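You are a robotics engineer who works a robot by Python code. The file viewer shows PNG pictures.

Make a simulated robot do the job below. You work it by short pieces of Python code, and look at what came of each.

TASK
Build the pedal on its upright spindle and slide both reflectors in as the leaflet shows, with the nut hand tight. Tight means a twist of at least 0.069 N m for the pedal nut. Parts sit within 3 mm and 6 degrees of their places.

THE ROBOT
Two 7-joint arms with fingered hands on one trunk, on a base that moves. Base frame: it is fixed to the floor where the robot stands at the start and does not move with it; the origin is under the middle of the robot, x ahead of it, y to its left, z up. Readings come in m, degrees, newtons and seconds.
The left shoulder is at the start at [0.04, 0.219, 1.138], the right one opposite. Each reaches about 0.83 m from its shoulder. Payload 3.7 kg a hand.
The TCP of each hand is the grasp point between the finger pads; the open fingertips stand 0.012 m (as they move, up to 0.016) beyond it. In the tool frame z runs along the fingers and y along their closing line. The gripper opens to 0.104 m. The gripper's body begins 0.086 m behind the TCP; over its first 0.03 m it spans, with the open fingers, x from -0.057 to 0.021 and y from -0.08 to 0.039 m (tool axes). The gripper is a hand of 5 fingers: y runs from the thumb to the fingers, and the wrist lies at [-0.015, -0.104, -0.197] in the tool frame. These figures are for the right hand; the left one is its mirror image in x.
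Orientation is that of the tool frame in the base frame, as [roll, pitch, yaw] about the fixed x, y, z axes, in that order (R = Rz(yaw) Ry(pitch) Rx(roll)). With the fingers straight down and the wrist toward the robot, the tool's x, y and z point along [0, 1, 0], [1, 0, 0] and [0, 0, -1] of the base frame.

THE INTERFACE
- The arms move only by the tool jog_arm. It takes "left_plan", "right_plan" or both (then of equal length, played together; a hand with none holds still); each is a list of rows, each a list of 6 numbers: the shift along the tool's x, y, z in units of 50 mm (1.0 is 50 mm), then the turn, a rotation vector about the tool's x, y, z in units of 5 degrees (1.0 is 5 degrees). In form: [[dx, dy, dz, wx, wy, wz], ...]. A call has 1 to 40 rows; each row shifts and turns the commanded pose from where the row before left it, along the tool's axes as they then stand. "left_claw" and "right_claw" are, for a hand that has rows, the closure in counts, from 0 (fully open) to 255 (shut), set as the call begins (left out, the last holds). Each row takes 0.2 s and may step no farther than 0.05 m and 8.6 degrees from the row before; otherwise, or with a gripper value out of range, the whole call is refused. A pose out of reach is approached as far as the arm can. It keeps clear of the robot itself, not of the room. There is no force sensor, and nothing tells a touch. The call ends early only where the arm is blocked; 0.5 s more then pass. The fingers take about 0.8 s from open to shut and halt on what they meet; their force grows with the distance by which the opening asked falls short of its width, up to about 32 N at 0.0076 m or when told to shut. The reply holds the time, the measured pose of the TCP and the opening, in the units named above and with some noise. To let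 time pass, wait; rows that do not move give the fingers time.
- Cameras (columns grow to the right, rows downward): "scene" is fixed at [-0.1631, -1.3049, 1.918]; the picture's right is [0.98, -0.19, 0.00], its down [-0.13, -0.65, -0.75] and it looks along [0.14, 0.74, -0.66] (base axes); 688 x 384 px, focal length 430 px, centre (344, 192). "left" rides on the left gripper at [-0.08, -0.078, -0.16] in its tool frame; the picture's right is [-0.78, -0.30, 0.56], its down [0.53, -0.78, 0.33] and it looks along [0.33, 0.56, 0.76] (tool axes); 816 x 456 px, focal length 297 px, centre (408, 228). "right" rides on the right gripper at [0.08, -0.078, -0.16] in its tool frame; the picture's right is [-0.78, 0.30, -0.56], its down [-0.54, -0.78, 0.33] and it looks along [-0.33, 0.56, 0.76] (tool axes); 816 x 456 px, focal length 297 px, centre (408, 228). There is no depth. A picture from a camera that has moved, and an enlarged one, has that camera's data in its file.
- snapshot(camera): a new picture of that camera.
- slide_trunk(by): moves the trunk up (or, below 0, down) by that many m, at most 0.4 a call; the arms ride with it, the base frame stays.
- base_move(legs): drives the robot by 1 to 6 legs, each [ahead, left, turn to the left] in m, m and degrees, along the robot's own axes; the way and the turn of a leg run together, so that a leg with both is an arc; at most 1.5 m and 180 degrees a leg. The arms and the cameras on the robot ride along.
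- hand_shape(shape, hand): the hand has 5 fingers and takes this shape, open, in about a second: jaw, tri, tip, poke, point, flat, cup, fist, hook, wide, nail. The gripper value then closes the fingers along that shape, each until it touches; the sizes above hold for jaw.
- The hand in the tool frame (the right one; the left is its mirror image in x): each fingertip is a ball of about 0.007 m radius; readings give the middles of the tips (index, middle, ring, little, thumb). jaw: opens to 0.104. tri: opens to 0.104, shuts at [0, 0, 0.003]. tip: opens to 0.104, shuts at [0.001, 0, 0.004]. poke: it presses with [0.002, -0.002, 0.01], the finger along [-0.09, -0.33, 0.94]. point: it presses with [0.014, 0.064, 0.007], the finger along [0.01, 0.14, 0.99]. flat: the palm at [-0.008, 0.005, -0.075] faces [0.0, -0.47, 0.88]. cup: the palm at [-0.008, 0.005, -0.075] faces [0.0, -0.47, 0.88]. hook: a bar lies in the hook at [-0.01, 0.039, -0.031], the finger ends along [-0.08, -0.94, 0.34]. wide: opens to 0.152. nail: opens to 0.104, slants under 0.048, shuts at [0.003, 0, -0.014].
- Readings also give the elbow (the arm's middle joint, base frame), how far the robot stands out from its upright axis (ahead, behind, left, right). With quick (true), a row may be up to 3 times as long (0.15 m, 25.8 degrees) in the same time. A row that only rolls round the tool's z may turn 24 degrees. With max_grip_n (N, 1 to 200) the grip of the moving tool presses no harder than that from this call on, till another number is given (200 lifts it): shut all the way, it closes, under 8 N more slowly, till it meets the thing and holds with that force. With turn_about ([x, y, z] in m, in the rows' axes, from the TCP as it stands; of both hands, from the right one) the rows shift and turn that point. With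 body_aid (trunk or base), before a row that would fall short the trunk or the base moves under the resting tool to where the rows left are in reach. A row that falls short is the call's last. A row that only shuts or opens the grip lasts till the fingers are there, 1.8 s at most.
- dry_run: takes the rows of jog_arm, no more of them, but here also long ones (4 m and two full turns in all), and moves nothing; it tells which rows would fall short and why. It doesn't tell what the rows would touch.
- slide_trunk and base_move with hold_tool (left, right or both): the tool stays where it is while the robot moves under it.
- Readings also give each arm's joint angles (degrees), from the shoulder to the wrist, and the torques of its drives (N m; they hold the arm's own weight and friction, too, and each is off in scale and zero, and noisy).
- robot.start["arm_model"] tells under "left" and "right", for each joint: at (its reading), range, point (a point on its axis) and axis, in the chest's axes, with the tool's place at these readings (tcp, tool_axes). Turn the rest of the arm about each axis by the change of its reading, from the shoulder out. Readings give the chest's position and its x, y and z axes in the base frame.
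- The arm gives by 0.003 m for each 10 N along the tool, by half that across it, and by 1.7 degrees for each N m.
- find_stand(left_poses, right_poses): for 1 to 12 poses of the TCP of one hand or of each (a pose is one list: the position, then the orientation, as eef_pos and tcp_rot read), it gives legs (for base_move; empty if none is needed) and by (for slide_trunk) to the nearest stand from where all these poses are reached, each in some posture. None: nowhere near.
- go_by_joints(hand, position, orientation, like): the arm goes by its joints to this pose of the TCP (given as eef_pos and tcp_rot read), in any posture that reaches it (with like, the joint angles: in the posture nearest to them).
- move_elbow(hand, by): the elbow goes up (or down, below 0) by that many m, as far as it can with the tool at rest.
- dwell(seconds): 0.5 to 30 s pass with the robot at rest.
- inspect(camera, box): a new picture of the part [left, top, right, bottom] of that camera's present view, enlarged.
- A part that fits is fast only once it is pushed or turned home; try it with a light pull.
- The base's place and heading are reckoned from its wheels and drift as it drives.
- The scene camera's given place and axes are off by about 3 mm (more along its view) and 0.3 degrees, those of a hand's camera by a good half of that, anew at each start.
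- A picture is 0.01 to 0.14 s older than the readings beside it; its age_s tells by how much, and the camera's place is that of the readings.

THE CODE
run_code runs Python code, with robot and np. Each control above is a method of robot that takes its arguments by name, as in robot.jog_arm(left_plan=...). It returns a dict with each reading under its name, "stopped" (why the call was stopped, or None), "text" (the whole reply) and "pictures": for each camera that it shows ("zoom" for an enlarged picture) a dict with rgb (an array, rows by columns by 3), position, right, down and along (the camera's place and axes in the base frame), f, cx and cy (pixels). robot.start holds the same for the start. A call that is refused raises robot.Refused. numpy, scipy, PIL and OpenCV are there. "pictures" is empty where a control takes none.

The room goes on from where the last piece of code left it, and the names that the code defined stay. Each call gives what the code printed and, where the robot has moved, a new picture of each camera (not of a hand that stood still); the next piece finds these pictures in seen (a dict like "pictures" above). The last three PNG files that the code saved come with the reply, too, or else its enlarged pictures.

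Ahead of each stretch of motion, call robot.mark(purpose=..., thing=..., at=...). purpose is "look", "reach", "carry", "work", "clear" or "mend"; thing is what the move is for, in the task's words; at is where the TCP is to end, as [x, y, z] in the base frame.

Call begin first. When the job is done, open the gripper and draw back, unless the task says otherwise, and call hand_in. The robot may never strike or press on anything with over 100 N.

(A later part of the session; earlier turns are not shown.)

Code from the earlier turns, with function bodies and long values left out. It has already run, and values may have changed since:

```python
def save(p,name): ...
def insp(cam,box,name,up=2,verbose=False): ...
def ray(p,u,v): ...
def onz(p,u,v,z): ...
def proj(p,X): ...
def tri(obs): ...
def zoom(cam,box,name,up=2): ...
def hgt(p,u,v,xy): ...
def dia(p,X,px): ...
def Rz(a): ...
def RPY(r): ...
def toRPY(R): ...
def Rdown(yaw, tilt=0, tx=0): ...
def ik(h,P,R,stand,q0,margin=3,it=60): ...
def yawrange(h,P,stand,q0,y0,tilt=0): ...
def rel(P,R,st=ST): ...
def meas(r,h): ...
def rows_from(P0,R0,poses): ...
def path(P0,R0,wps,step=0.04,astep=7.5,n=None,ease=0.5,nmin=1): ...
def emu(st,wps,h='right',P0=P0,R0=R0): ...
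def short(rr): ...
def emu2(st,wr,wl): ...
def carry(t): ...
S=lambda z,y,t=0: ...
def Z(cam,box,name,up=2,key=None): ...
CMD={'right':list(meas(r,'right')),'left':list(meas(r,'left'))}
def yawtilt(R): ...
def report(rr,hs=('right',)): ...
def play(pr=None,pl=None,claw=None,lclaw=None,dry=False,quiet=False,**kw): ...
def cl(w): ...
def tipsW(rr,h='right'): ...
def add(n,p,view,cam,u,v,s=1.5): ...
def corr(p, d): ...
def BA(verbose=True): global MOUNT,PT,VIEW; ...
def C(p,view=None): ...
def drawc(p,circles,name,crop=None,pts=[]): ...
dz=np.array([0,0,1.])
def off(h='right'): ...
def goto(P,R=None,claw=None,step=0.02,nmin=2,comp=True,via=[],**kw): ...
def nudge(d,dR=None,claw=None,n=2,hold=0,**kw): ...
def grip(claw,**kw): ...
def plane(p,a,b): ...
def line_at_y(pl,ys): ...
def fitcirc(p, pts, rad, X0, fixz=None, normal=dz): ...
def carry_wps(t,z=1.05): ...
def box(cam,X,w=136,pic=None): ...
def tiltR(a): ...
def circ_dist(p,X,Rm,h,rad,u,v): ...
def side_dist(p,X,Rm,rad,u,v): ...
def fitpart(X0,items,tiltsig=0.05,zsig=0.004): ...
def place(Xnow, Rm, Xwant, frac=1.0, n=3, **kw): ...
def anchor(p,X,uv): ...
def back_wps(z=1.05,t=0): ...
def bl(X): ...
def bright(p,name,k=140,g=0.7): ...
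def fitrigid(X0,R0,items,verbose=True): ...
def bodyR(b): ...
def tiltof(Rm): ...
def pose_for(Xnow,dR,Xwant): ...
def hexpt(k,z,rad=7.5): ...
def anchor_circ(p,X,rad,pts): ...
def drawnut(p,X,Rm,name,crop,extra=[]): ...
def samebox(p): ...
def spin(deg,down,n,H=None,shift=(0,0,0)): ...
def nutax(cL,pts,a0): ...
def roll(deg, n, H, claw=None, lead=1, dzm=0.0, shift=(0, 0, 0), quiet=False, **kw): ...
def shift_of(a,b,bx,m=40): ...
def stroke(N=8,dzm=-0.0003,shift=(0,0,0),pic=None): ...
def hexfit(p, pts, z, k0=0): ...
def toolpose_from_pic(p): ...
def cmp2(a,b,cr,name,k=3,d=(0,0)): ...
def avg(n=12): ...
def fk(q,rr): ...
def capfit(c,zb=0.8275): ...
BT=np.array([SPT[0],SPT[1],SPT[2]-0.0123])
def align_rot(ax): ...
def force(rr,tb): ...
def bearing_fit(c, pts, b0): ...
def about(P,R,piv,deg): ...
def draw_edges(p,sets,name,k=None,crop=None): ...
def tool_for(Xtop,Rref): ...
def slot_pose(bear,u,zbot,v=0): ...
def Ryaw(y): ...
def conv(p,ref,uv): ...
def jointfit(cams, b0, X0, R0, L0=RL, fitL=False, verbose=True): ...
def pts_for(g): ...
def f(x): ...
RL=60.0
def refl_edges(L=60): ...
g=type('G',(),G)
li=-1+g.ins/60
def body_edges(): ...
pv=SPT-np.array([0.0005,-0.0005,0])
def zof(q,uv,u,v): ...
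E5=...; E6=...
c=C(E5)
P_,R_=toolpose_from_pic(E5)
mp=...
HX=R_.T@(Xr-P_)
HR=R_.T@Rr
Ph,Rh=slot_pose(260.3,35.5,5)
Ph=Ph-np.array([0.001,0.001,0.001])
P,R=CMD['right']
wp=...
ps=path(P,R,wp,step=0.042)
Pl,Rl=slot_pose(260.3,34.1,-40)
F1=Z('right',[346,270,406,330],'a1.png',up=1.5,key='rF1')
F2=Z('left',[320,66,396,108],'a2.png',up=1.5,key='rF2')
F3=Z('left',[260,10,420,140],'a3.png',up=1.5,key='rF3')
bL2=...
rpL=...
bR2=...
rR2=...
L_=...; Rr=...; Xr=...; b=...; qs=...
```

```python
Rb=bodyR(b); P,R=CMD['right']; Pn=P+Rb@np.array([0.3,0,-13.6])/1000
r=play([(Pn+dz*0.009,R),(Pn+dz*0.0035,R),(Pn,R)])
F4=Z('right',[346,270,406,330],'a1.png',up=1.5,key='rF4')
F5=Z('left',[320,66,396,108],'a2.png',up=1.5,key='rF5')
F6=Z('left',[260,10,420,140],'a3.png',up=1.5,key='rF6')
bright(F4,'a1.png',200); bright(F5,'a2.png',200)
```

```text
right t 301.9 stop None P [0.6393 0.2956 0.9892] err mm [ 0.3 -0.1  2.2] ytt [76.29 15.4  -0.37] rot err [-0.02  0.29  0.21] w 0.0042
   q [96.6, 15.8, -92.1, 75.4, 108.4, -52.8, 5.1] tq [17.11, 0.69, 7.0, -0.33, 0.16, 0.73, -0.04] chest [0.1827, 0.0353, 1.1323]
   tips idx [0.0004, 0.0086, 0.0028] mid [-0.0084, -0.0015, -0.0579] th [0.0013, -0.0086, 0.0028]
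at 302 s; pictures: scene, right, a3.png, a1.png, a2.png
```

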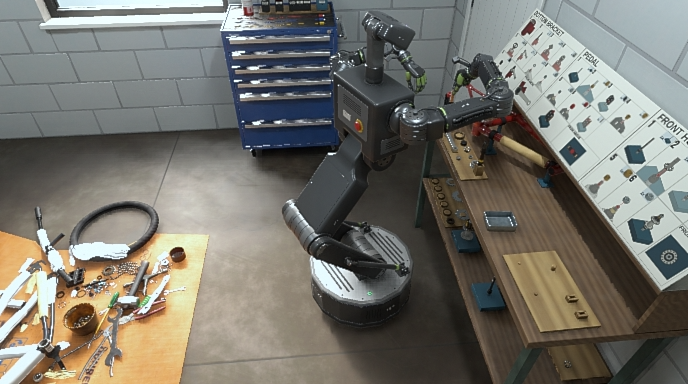

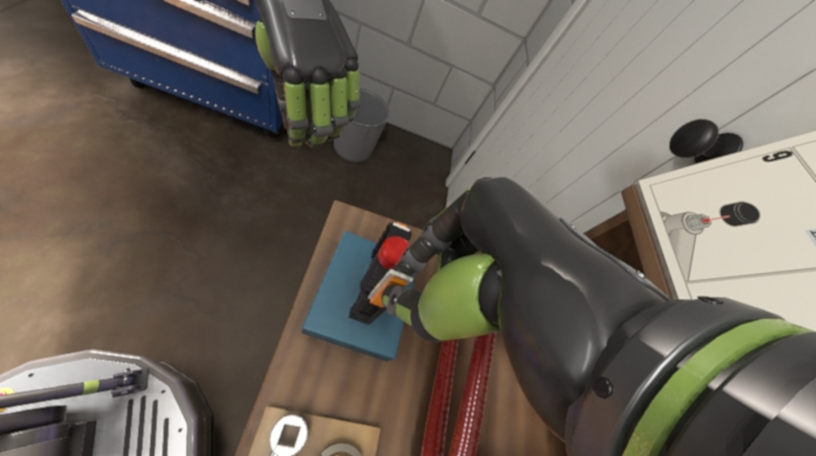

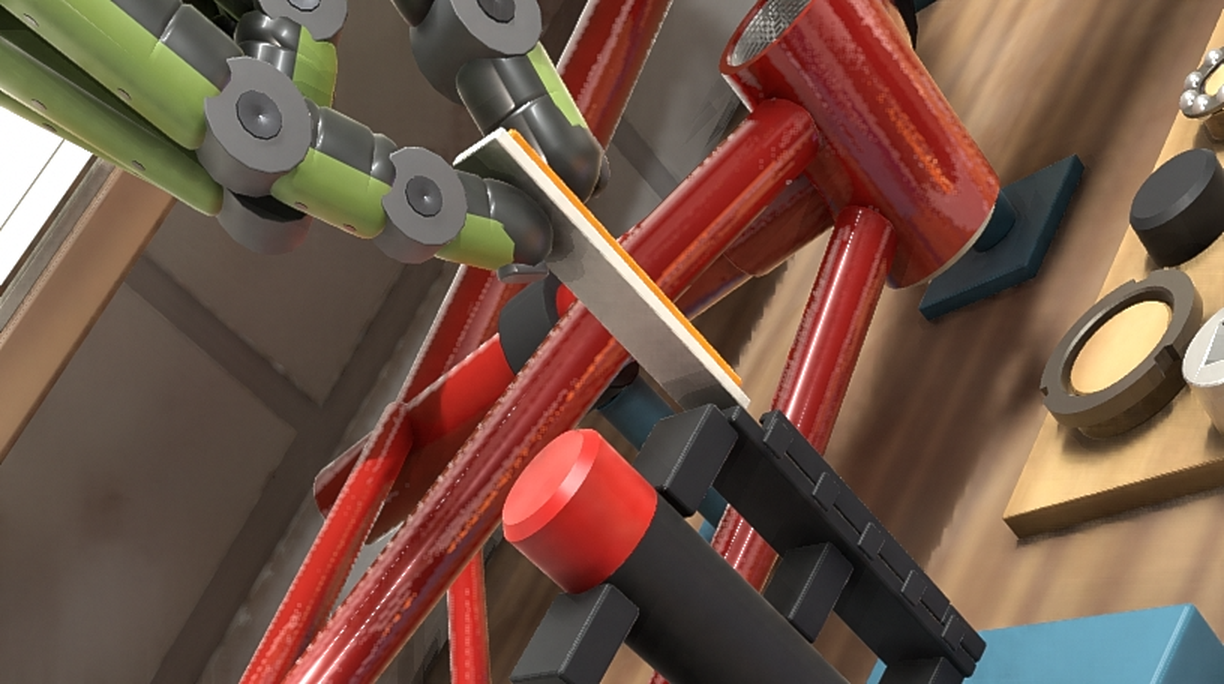

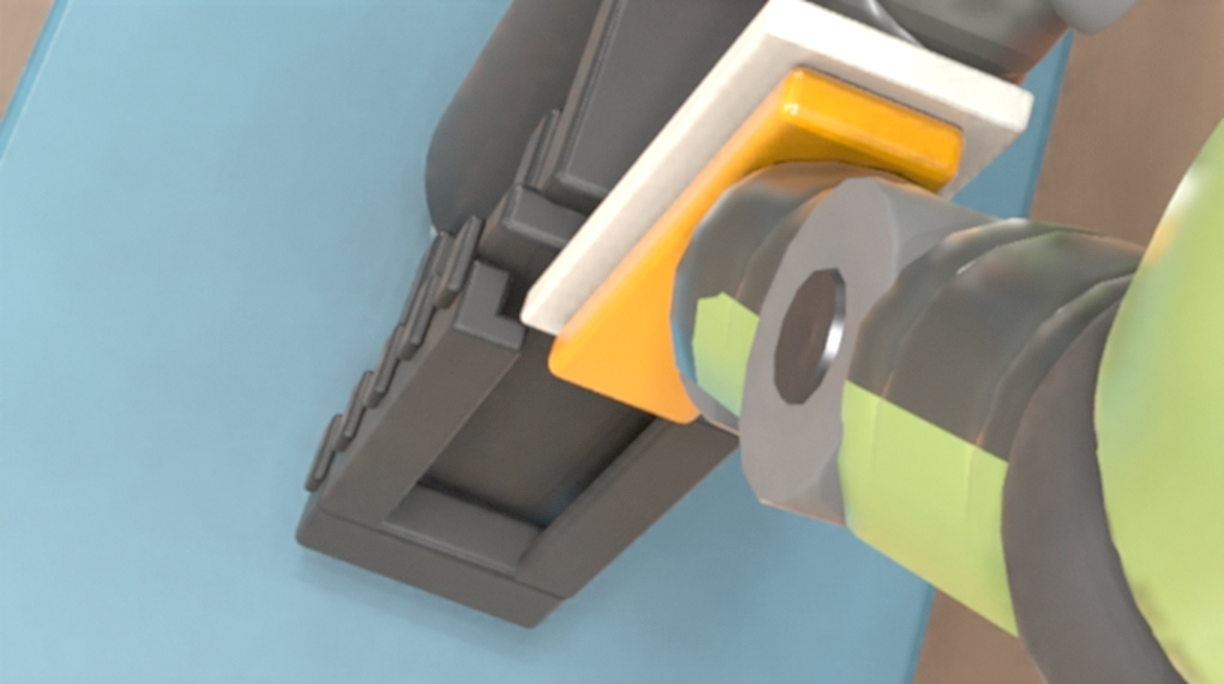

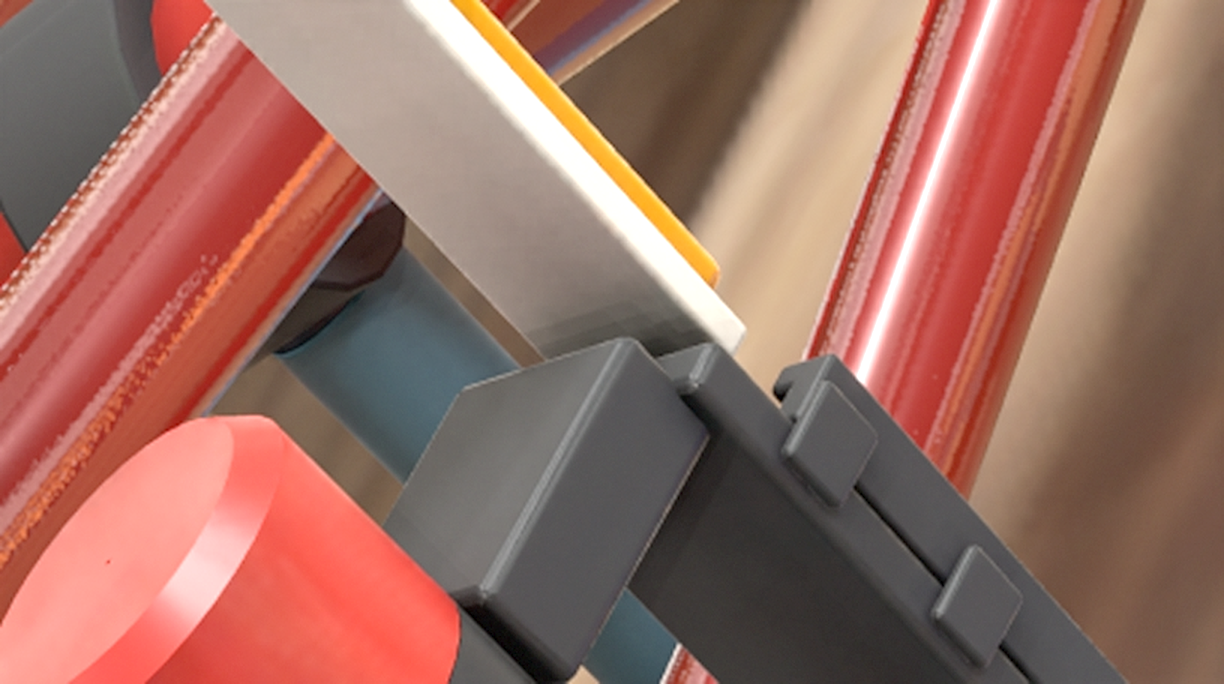

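```python
sh,_=shift_of(F2,F5,(700,380,1050,680)); print(sh)
bpL=[(m,np.array(uv)+sh) for m,uv in bL2]
rpL=[((g.tp,g.w,-1),(748,328)),((g.tl,g.wl,li),(722,270)),((0,g.w,0),conv(F6,F5,(496,136))),((0,-g.w,0),conv(F6,F5,(453,162))),((g.tp,g.w,0),conv(F6,F5,(503,125)))]
bpR=[((g.us,g.vs,g.zs),(500,224)),((g.ui,g.vs,g.zs),(515,182)),((g.ub,g.vb,0),(554,178)),((g.ul,g.vs,g.zr),(452,325)),((g.ul,g.vl,g.zr),(520,351)),((g.ul,g.vs,-66),(317,508)),((g.ul,-g.vs,-66),(565,599))]
b,Xr,Rr,L_,qs=jointfit([(C(F5),bpL,rpL),(C(F4),bpR,rR2)],259,BT+bodyR(259)@np.array([0.0355,0,0.053]),bodyR(259),L0=60)
```

```text
[-1.8646 -7.7903]
res [-1.  0. -2.  1. -1. -0. -2. -9.  1.  1.  4. -1.  7.  3.  1.  1.  1. -2.  0. -2. -2.  8. -1. -0.  1. -3.  1.  0.  1. -1. -1.  1. -2.  1. -0. -2. -0.  2. -3.
 -2. -1.  3.  1.  1. -0.  1.  3. -1.  1. -0. -1. -1.]
cam shifts mm [-3.5  2.7  0.3  1.7  2.7 -0.5] L 60.0
bearing 258.3 back-face top (u,v,z) [36.23 -1.04 52.76] bottom [35.87 -0.57 -7.23] twist about z -358.6 lean u,v deg [ 0.3 -0.4]
at 302 s; pictures: none, as the robot has not moved
```

```python
Rb=bodyR(b); Xb=Xr-Rr[:,2]*RL/1000; dR=Rz(-1.2)
Pn,Rn=pose_for(Xb,dR,BT+Rb@np.array([33.1,0.0,-7.3])/1000); print(Pn-CMD['right'][0])
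r=play([(Pn,Rn),(Pn-dz*0.001,Rn),(Pn-dz*0.004,Rn),(Pn-dz*0.007,Rn)])
F7=Z('right',[346,270,406,330],'a1.png',up=1.5,key='rF7')
F8=Z('left',[320,66,396,108],'a2.png',up=1.5,key='rF8')
F9=Z('left',[260,10,420,140],'a3.png',up=1.5,key='rF9')
bright(F7,'a1.png',200); bright(F8,'a2.png',200)
```

```text
[-0.0001  0.0028 -0.0001]
right t 303.0 stop None P [0.6392 0.2982 0.9816] err mm [ 0.4 -0.2  1.6] ytt [75.32 15.4  -0.28] rot err [-0.11  0.31  0.43] w 0.0042
   q [96.2, 15.5, -92.7, 75.6, 107.3, -51.7, 6.7] tq [16.7, -0.03, 6.86, -0.74, 0.11, 0.78, -0.07] chest [0.1828, 0.0352, 1.1323]
   tips idx [0.0004, 0.0086, 0.0028] mid [-0.0084, -0.0015, -0.0579] th [0.0013, -0.0086, 0.0028]
at 303 s; pictures: scene, right, a3.png, a1.png, a2.png
```

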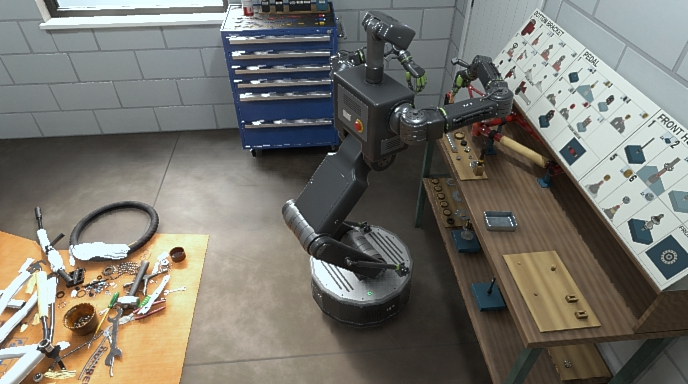

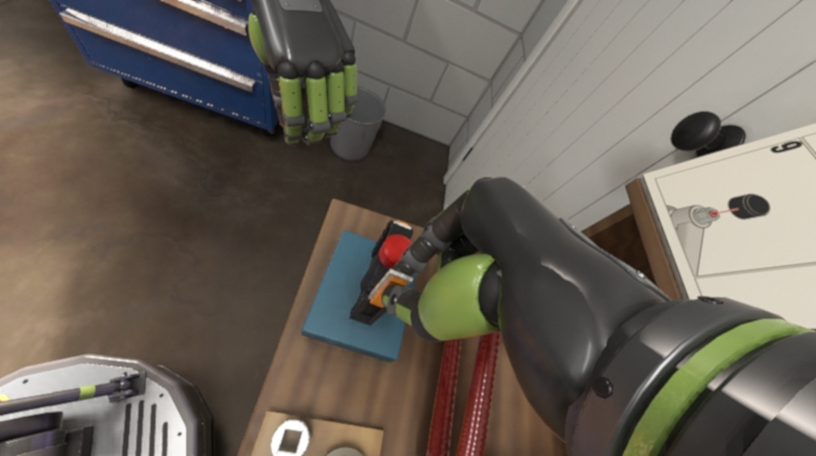

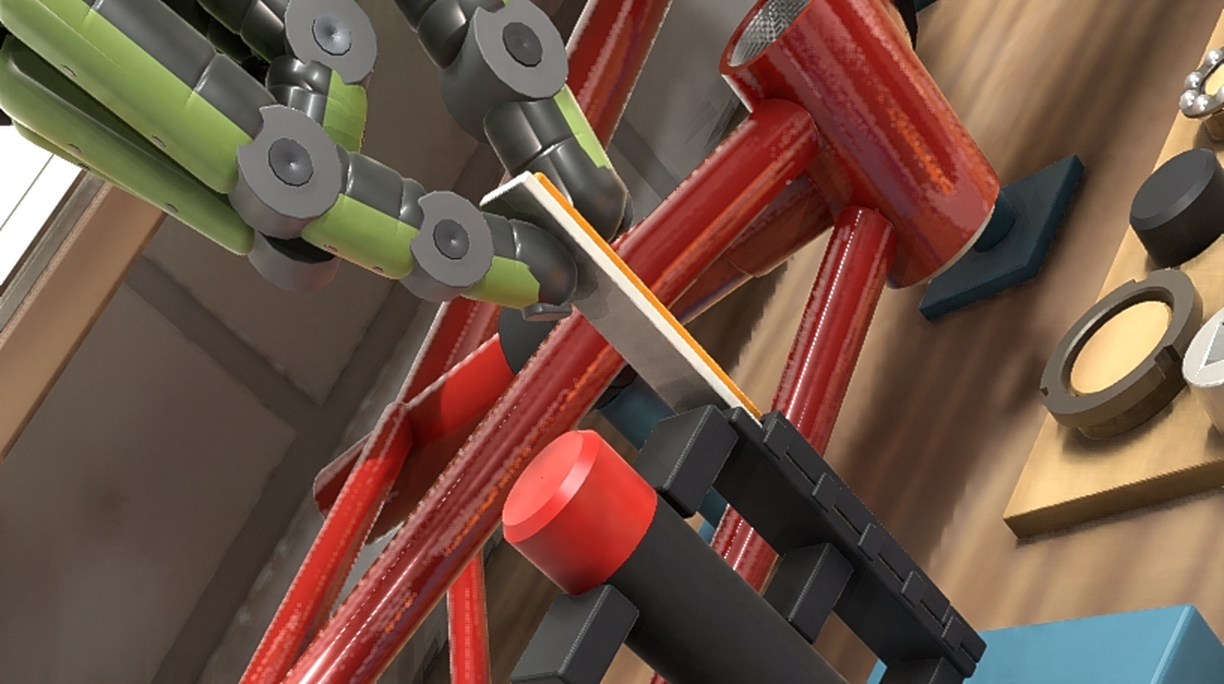

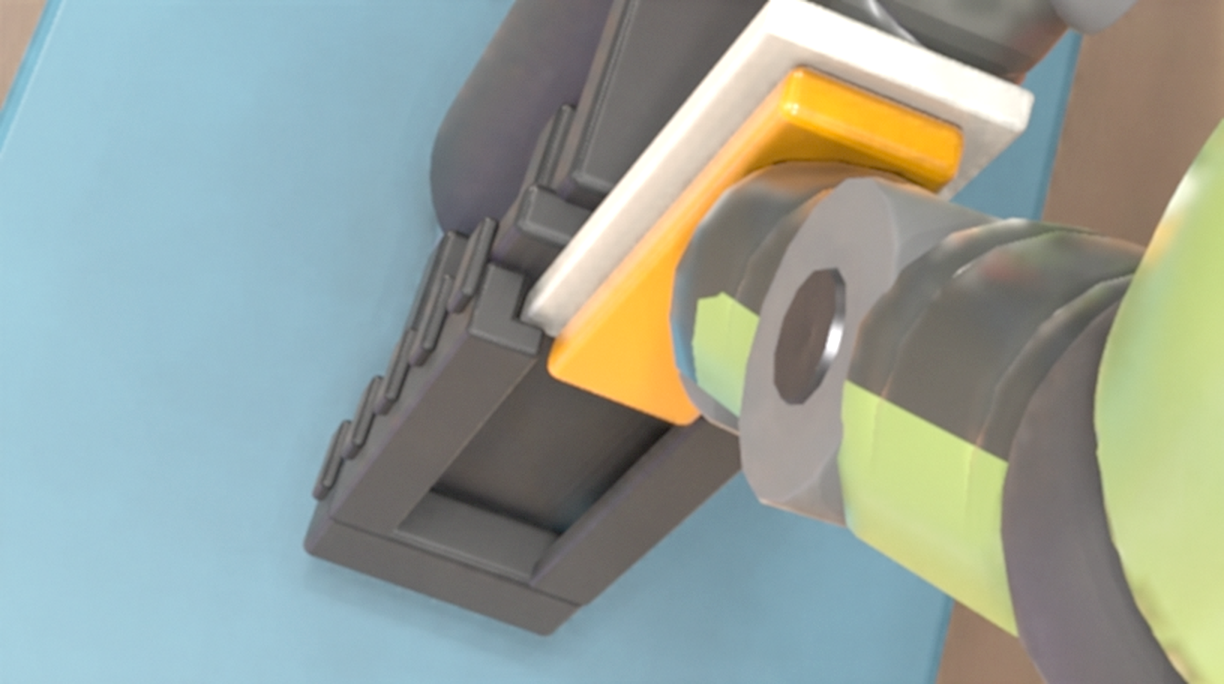

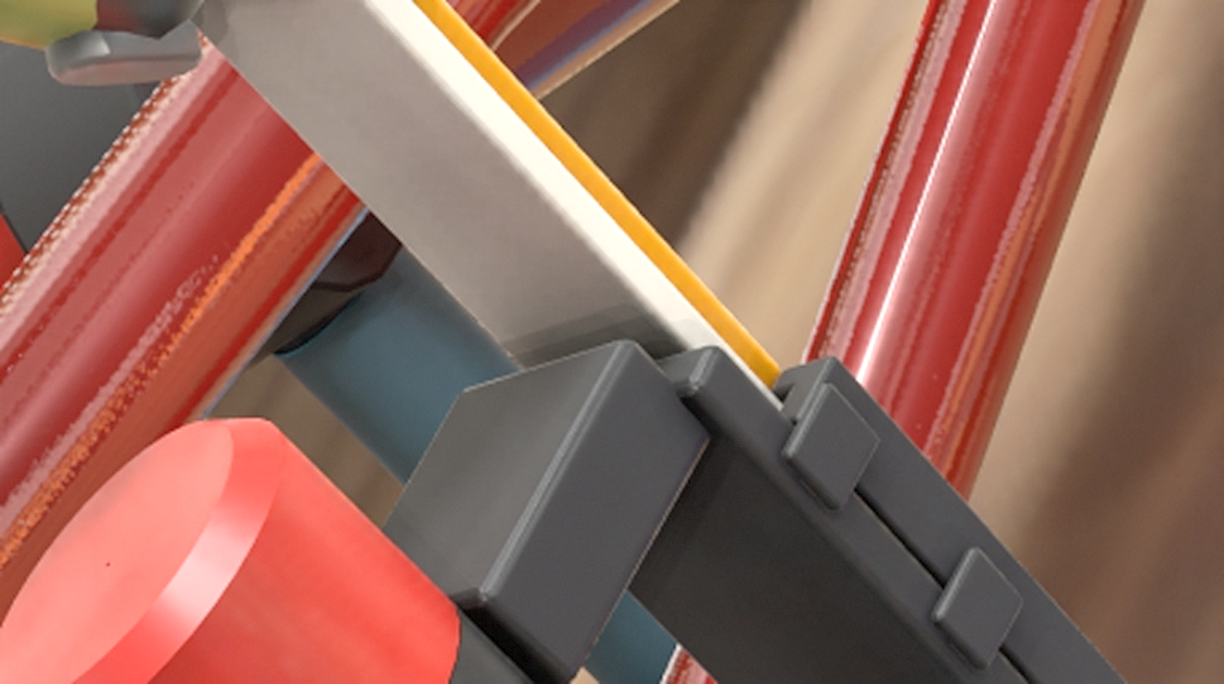

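```python
P,R=CMD['right']; P1=P+Rb[:,0]*0.0003
ps=[(P1-dz*0.004,R),(P1-dz*0.010,R),about(P1-dz*0.016,R,pv,0.7),about(P1-dz*0.019,R,pv,1.3)]
r=play(ps)
F10=Z('left',[280,40,440,170],'a1.png',up=1.5,key='rF10')
r=grip(cl(0.015))
F11=Z('left',[280,40,440,170],'a2.png',up=1.5,key='rF11')
F12=Z('right',[346,270,406,330],'a3.png',up=1.5,key='rF12'); bright(F12,'a3.png',200)
```

```text
right t 304.3 stop None P [0.64   0.2974 0.962 ] err mm [ 0.3 -0.7  1. ] ytt [76.15 15.4  -0.19] rot err [-0.21  0.33 -0.04] w 0.0039
   q [94.8, 15.5, -94.2, 75.2, 107.8, -50.1, 4.6] tq [16.93, 0.69, 6.95, -0.44, 0.24, 0.68, -0.11] chest [0.1818, 0.0355, 1.1303]
   tips idx [0.0008, 0.0085, 0.0043] mid [-0.0084, -0.0015, -0.0579] th [-0.0001, -0.0065, 0.001]
right t 305.8 stop None P [0.6401 0.2971 0.9617] err mm [ 0.4 -1.   0.7] ytt [76.17 15.5  -0.09] rot err [-0.28  0.45 -0.01] w 0.0157
   q [94.8, 15.5, -94.2, 75.2, 107.8, -50.1, 4.6] tq [16.85, 0.17, 6.78, -0.51, 0.16, 0.76, -0.04] chest [0.1819, 0.0354, 1.1303]
   tips idx [0.0006, 0.014, 0.004] mid [-0.0082, -0.0047, -0.049] th [-0.0004, -0.015, 0.0025]
at 306 s; pictures: scene, right, a1.png, a2.png, a3.png
```

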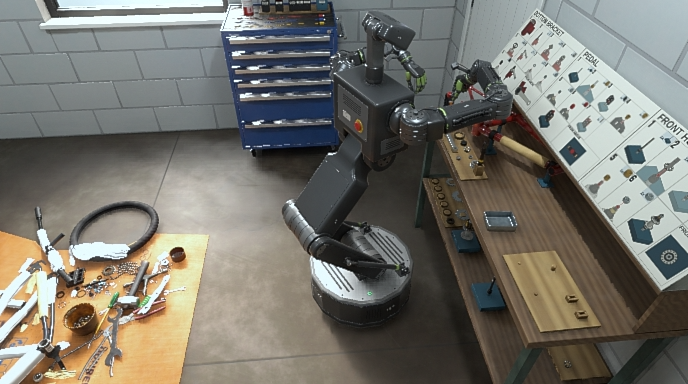

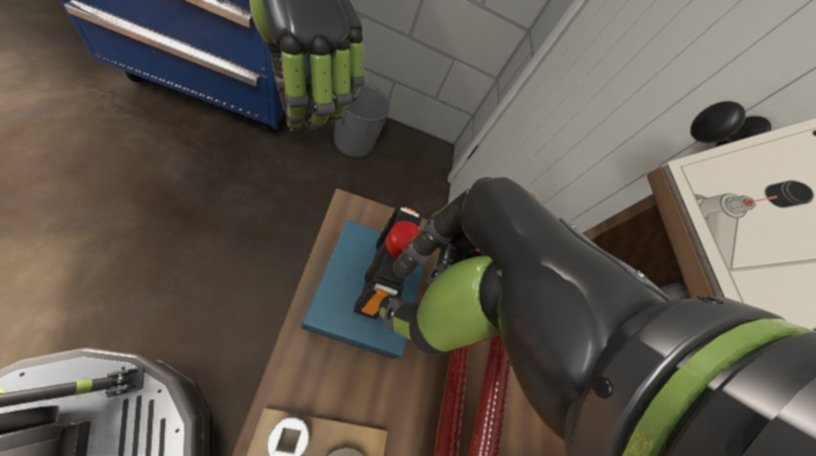

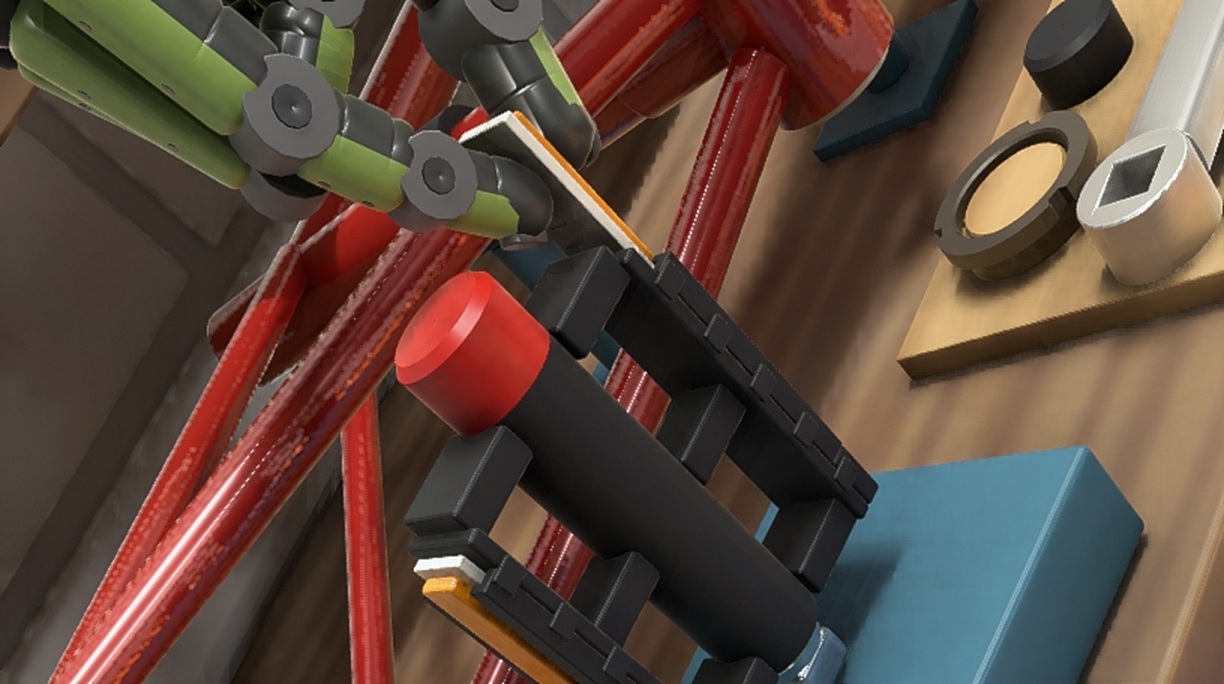

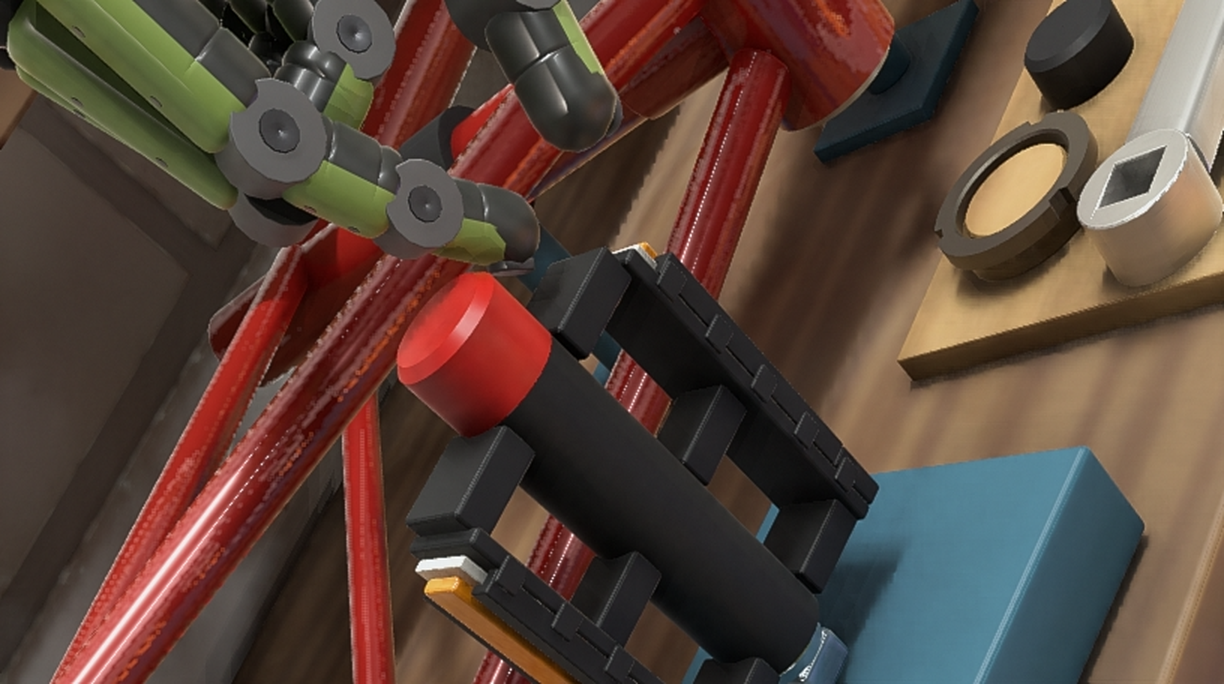

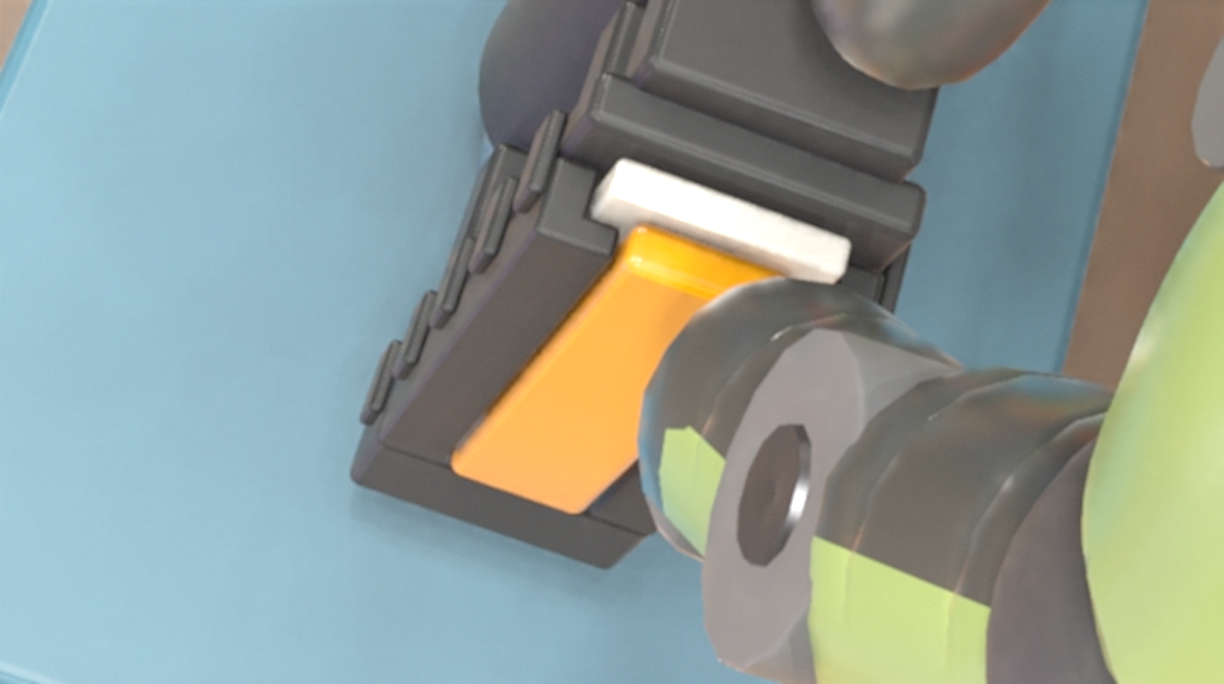

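```python
cr=C(F12)
b,qr=bearing_fit(cr,[((g.us,g.vs,g.zs),(588,114)),((g.ui,g.vs,g.zs),(604,71)),((g.ub,g.vb,0),(646,64)),((g.ub,-g.vb,0),(921,162)),((g.ui,-g.vs,g.zs),(928,187)),((g.ul,g.vs,g.zr),(535,230)),((g.ul,g.vl,g.zr),(610,258)),((g.ul,g.vs,-66),(378,440))],260)
Rb=bodyR(b); P_,R_=toolpose_from_pic(F12); Pm,Rm=meas(r,'right'); ix=np.array(r['right_fingertips'][0])
Iw=P_+R_@ix+(qr['position']-cr['position']); I1=Rb.T@(Iw-BT)*1000; I2=Rb.T@(Pm+Rm@ix-BT)*1000; print(I1,I2)
draw_edges(qr,[(BT+Rb@np.array([34.2,0,-5.9])/1000,Rb,refl_edges(),(0,200,255)),(BT,Rb,body_edges(),(0,255,0))],'a1.png',k=200)
I=(I1+I2)/2; du=Rb@np.array([40.8-I[0],-I[1],0])/1000; dn=(I[2]-2.0+3.0)/1000; print(du,dn)
```

```text
bearing 260.4 shift mm [ 0.8 -1.5] [ 1.8  0.1 -0.7  0.6  1.8 -0.4 -5.6 -1.1 -2.   1.5  2.7  1.3  1.2 -0.8  0.9 -1.5]
[25.6474 -4.0139 15.7921] [25.1872 -2.9713 14.0414]
[-0.006  -0.0146  0.    ] 0.01591678310104866
at 306 s; pictures: a1.png
```

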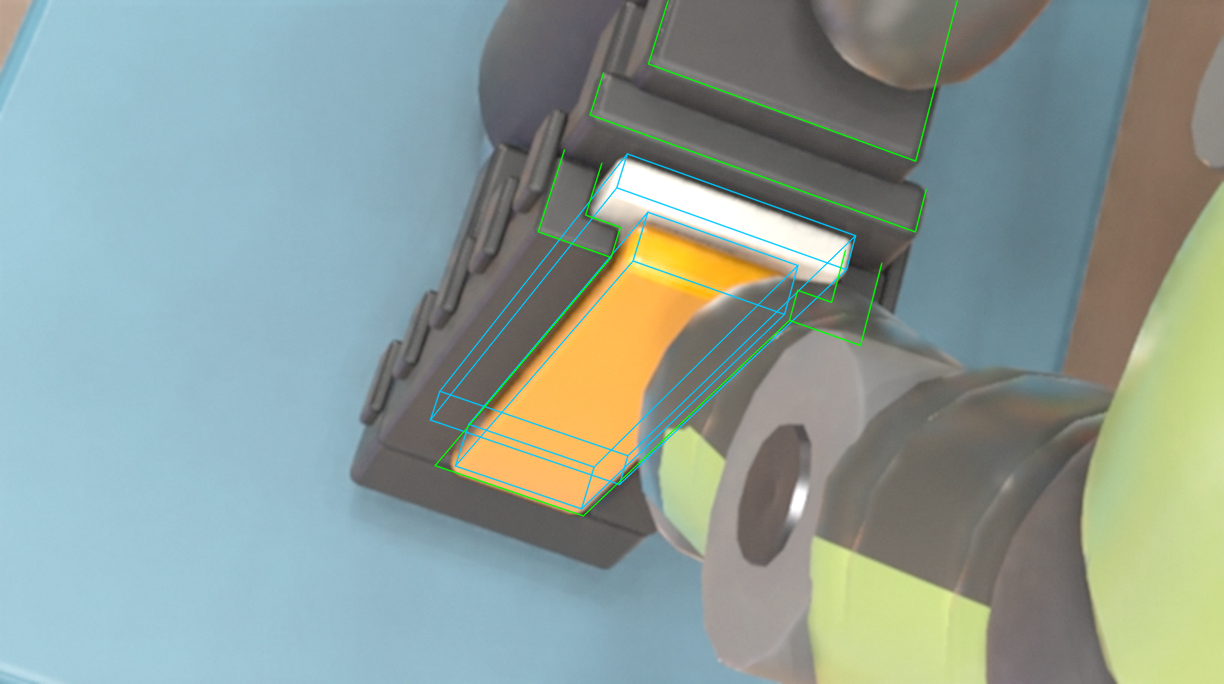

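```python
tb=np.array(r['right_joint torques']); P,R=CMD['right']
robot.mark(purpose='work',thing='second reflector',at=[float(x) for x in P+du-dz*dn])
r=play([(P+du*0.45,R),(P+du*0.9-dz*0.003,R),(P+du-dz*0.009,R),(P+du-dz*0.013,R),(P+du-dz*dn,R)]); force(r,tb)
F13=Z('left',[325,62,401,104],'a1.png',up=1.5,key='rF13'); bright(F13,'a1.png',190)
F14=Z('right',[346,250,426,320],'a3.png',up=1.5,key='rF14'); bright(F14,'a3.png',200)
```

```text
right t 307.1 stop None P [0.6342 0.2832 0.9483] err mm [ 0.5 -0.3  3.3] ytt [76.52 15.3  -0.28] rot err [-0.14  0.21  0.33] w 0.016
   q [92.9, 18.3, -95.2, 79.7, 105.5, -47.6, 5.5] tq [14.73, -0.09, 5.58, -0.58, -0.07, 0.44, -0.15] chest [0.1816, 0.0345, 1.1379]
   tips idx [0.0012, 0.0134, 0.0042] mid [-0.0079, -0.0043, -0.0471] th [-0.0004, -0.015, 0.0025]
force on the work N [ 0.3  0.5 -3.8]
at 307 s; pictures: scene, right, a1.png, a3.png
```

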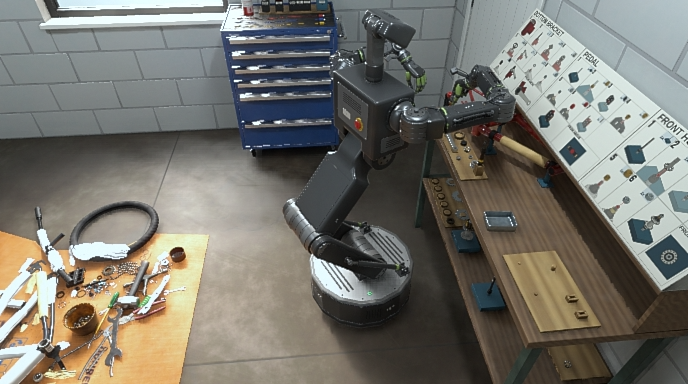

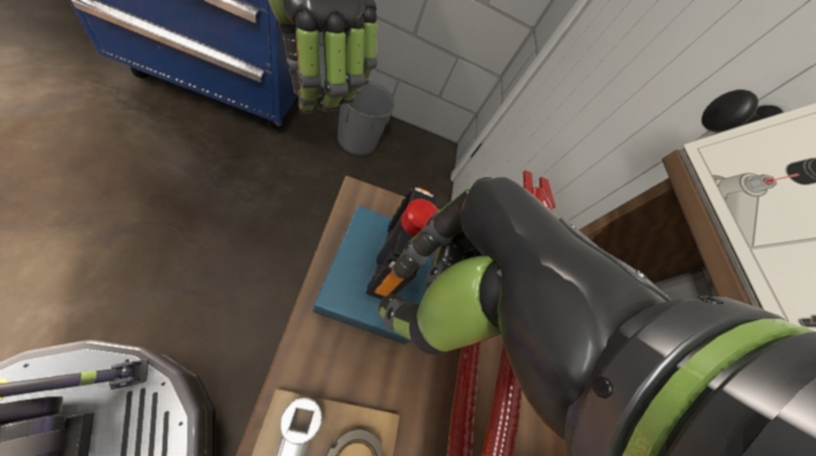

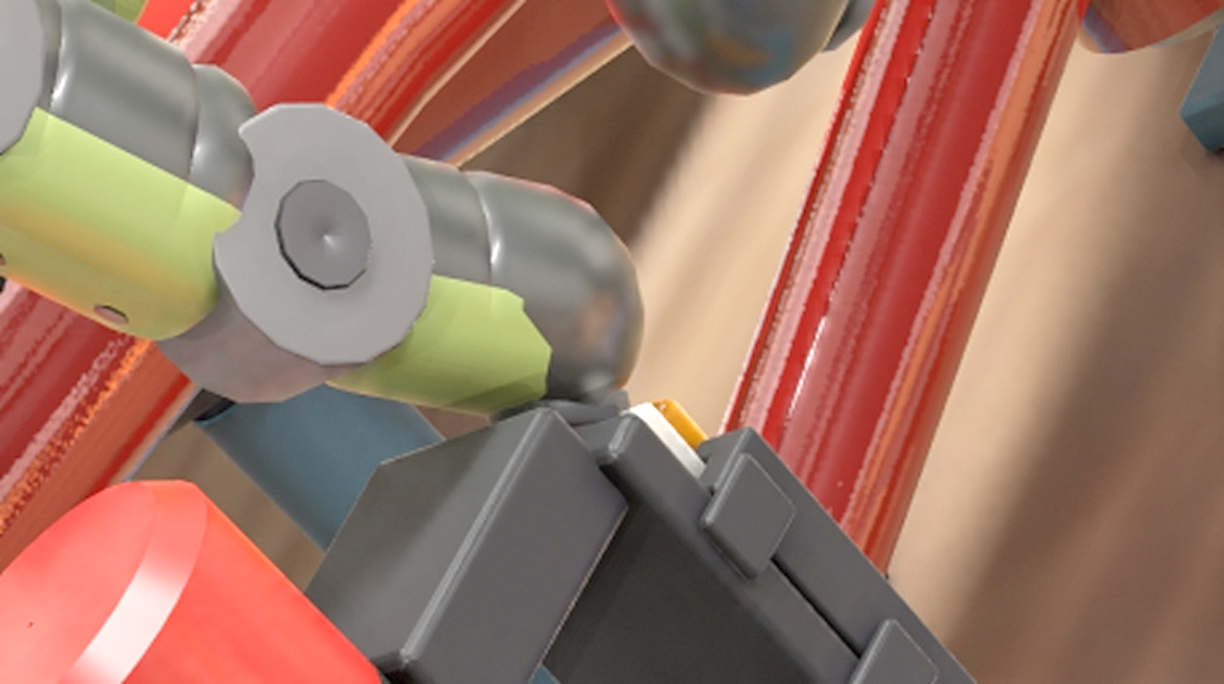

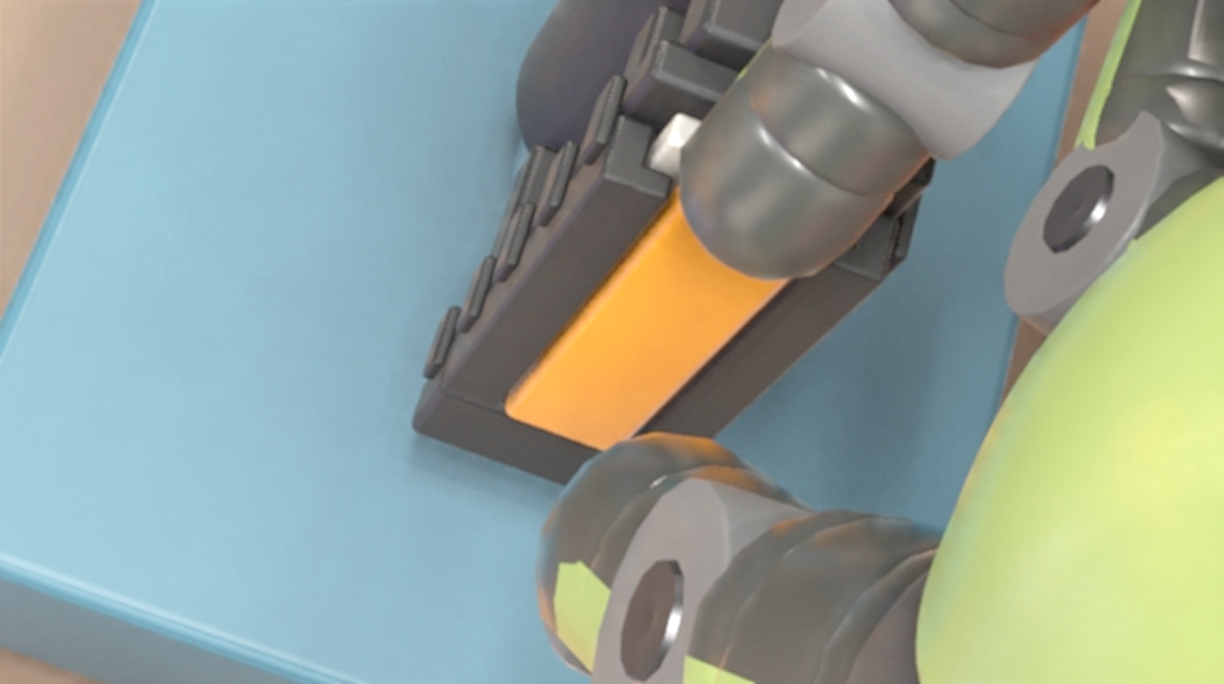

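```python
P,R=CMD['right']
r=play([(P-dz*0.002,R),(P-dz*0.0025,R)]); force(r,tb)
robot.mark(purpose='clear',thing='second reflector',at=[float(P[0])-0.005,float(P[1])-0.015,1.0])
P,R=CMD['right']
r=play([(P+dz*0.004,R),(P+dz*0.010,R),(P+dz*0.025,R),(P+np.array([-0.002,-0.006,0.045]),R),(P+np.array([-0.005,-0.015,0.058]),R)])
G1_=Z('left',[290,70,430,200],'a1.png',up=1.5,key='zG1'); bright(G1_,'a1.png',220)
G2_=Z('right',[326,200,446,330],'a2.png',up=1.5,key='zG2'); bright(G2_,'a2.png',220)
```

```text
right t 307.8 stop None P [0.6339 0.2834 0.9482] err mm [ 0.2 -0.1  5.7] ytt [76.54 15.4  -0.56] rot err [0.17 0.24 0.35] w 0.0153
   q [92.8, 18.4, -95.2, 79.8, 105.3, -47.4, 5.6] tq [12.96, 0.13, 4.01, -0.35, -0.2, 0.01, -0.19] chest [0.1813, 0.0342, 1.1379]
   tips idx [0.0012, 0.0134, 0.0042] mid [-0.0079, -0.0043, -0.0471] th [-0.0004, -0.015, 0.0025]
force on the work N [-0.   0.2 -7.3]
right t 309.3 stop None P [0.6292 0.2678 1.0013] err mm [ 0.5 -0.7  0.8] ytt [76.45 15.4  -0.19] rot err [-0.21  0.33  0.26] w 0.0164
   q [97.8, 21.0, -92.7, 83.0, 107.7, -52.3, 7.8] tq [16.22, -0.05, 7.24, -1.0, 0.23, 0.69, -0.1] chest [0.1832, 0.0348, 1.1411]
   tips idx [0.0002, 0.0155, 0.0041] mid [-0.0079, -0.0043, -0.0471] th [-0.0004, -0.015, 0.0025]
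at 309 s; pictures: scene, right, a1.png, a2.png
```

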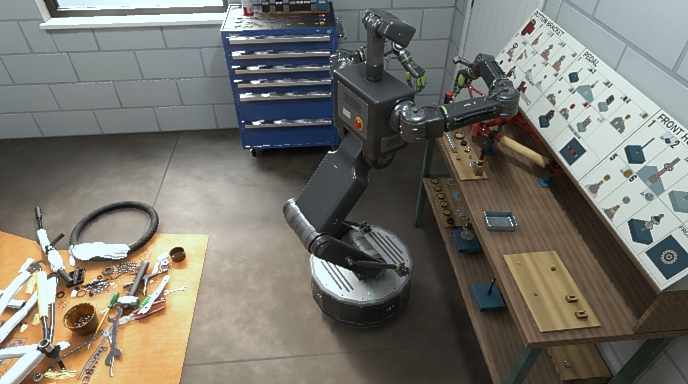

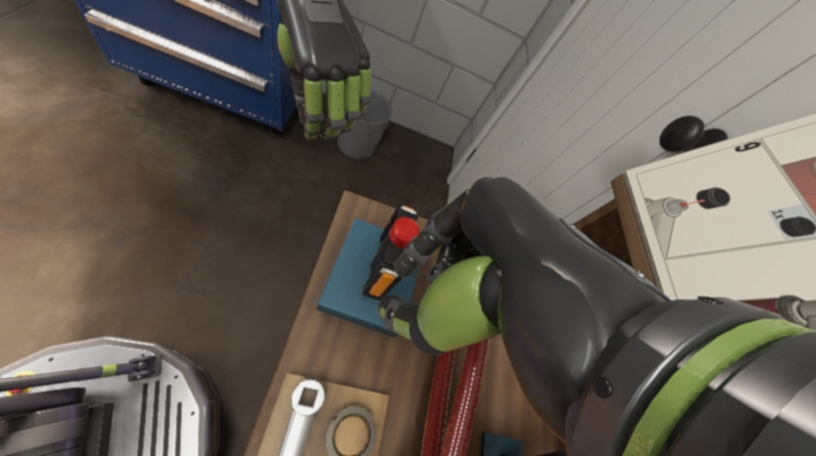

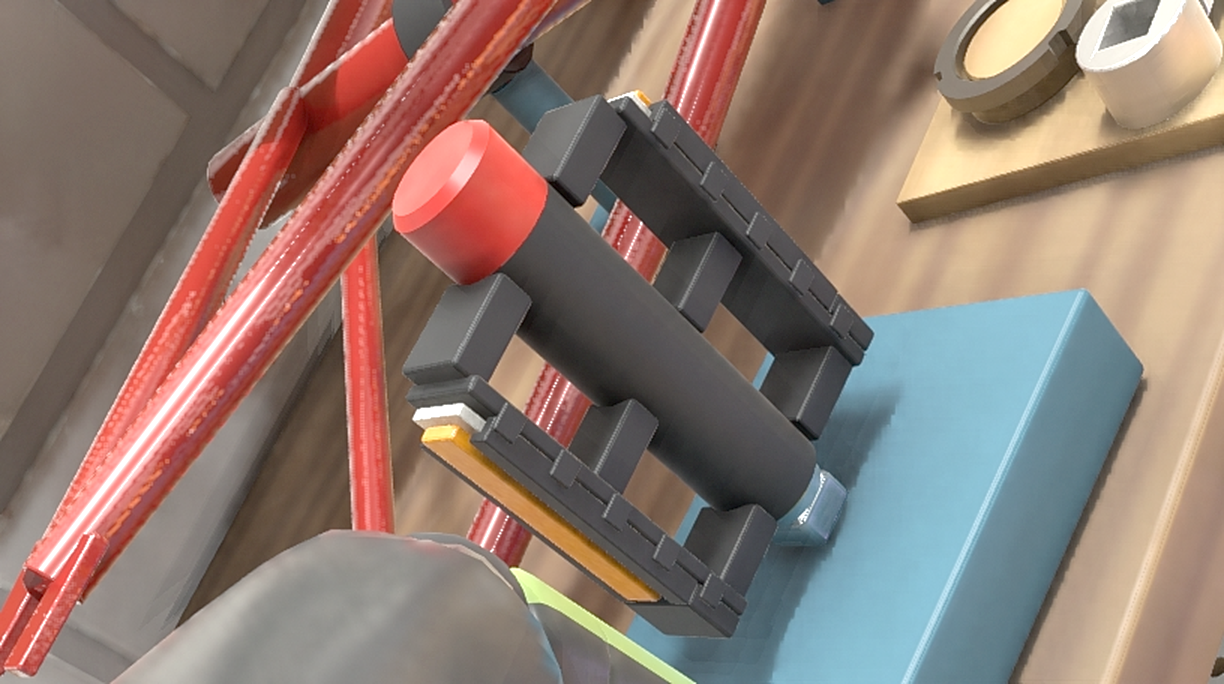

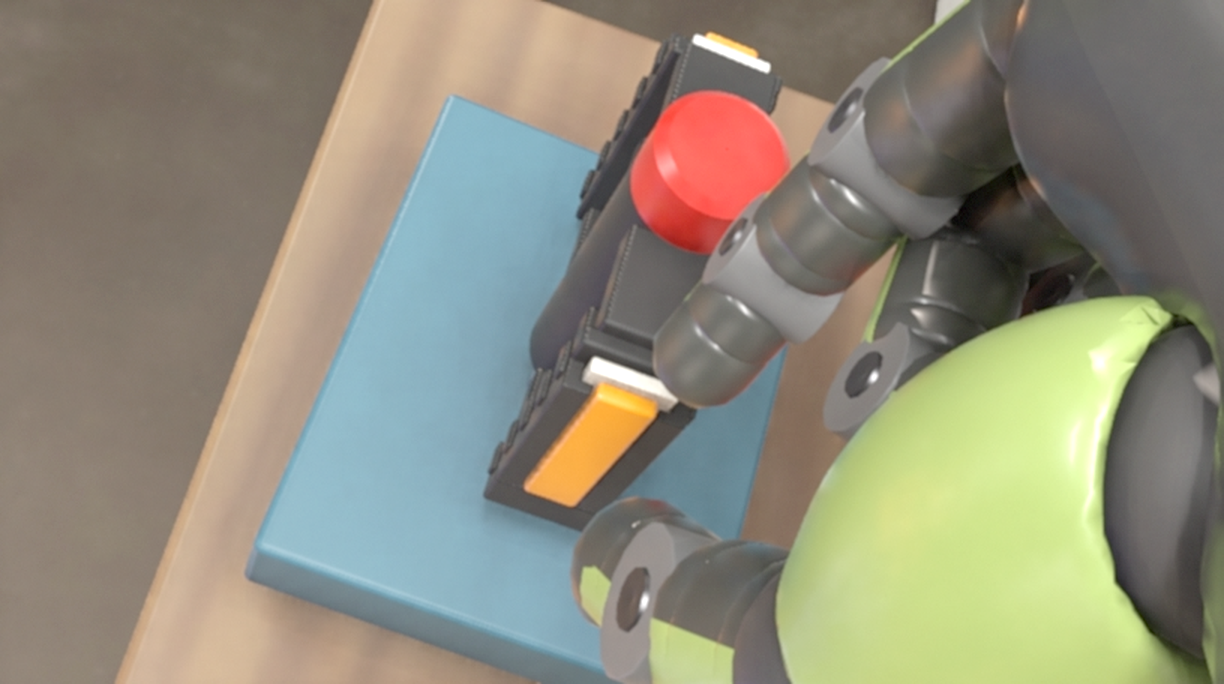

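```python
pts=[((g.ub,g.vb,0),(402,368)),((g.ub,-g.vb,0),(455,361)),((-g.ub,-g.vb,0),(601,94)),((-g.ub,g.vb,0),(547,112)),((0,0,15.8),(437,168)),((-g.ul,-g.vs,g.zr),(665,98)),((g.ul,-g.vs,-78.7),(733,637))]
b,q=bearing_fit(C(G1_),pts,80)
c=C(G2_); a_,b_=onz(c,450,95,0.8485),onz(c,254,541,0.8485); print('stand edge',a_,b_,np.degrees(np.arctan2(*(a_-b_)[[1,0]])))
P,R=CMD['right']; Pl,Rl=CMD['left']
pr=path(P,R,[(P+np.array([-0.02,-0.04,0.035]),Rdown(68,10)),((0.53,0.06,1.07),Rdown(35,0))],step=0.035)
pl=path(Pl,Rl,[(Pl+np.array([-0.07,0.04,0.07]),Rl)],n=len(pr))
if abs(b-80)<3 and play(pr,pl,dry=True):
    robot.mark(purpose='clear',thing='pedal',at=[0.53,0.06,1.07])
    r=play(pr,pl,claw=0,lclaw=0)
    pL=robot.snapshot(camera='left')['pictures']['left']
    G3_=Z('left',box('left',BT-dz*0.035,170,pL),'a1.png',up=1.5,key='zG3'); bright(G3_,'a1.png',220)
    G4_=Z('scene',[420,80,560,200],'a2.png',up=1.5,key='zG4')
```

```text
bearing 81.4 shift mm [ 1.2 -0.4] [ 0.4  2.2 -0.2 -0.3  0.3 -2.2 -1.7  0.2 -1.3  0.5  2.5 -0.8  0.1  0.5]
stand edge [0.604  0.404  0.8485] [0.5829 0.2888 0.8485] 79.63136865068469
dry: every row is in reach
right t 312.1 stop None P [0.5315 0.0603 1.0726] err mm [1.5 0.3 2.6] ytt [35.2  0.   0.3] rot err [-0.17  0.25  0.2 ] w 0.0951
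   q [134.8, 45.5, -101.9, 139.3, 89.3, -73.1, 81.8] tq [8.53, -2.61, 4.38, -3.81, -0.72, 0.17, -0.06] chest [0.1808, 0.0347, 1.1365]
   tips idx [-0.0005, 0.0537, 0.0045] mid [-0.0079, -0.0043, -0.0471] th [-0.0003, -0.0601, 0.0022]
left t 312.1 stop None P [0.4545 0.5198 0.9761] err mm [-0.5 -0.2  1.1] ytt [-54.87  -0.2   -8.  ] rot err [-0.11  0.16  0.1 ] w 0.0955
   q [51.3, 74.1, -37.9, 90.6, 120.2, -83.5, -62.2] tq [9.47, 8.58, 6.46, -0.17, 1.05, 0.36, 0.13] chest [0.1808, 0.0347, 1.1365]
   tips idx [-0.0061, 0.059, 0.0038] mid [0.011, 0.0598, 0.0028] th [-0.0002, -0.0586, 0.0018]
at 315 s; pictures: scene, right, left, a1.png, a2.png
```

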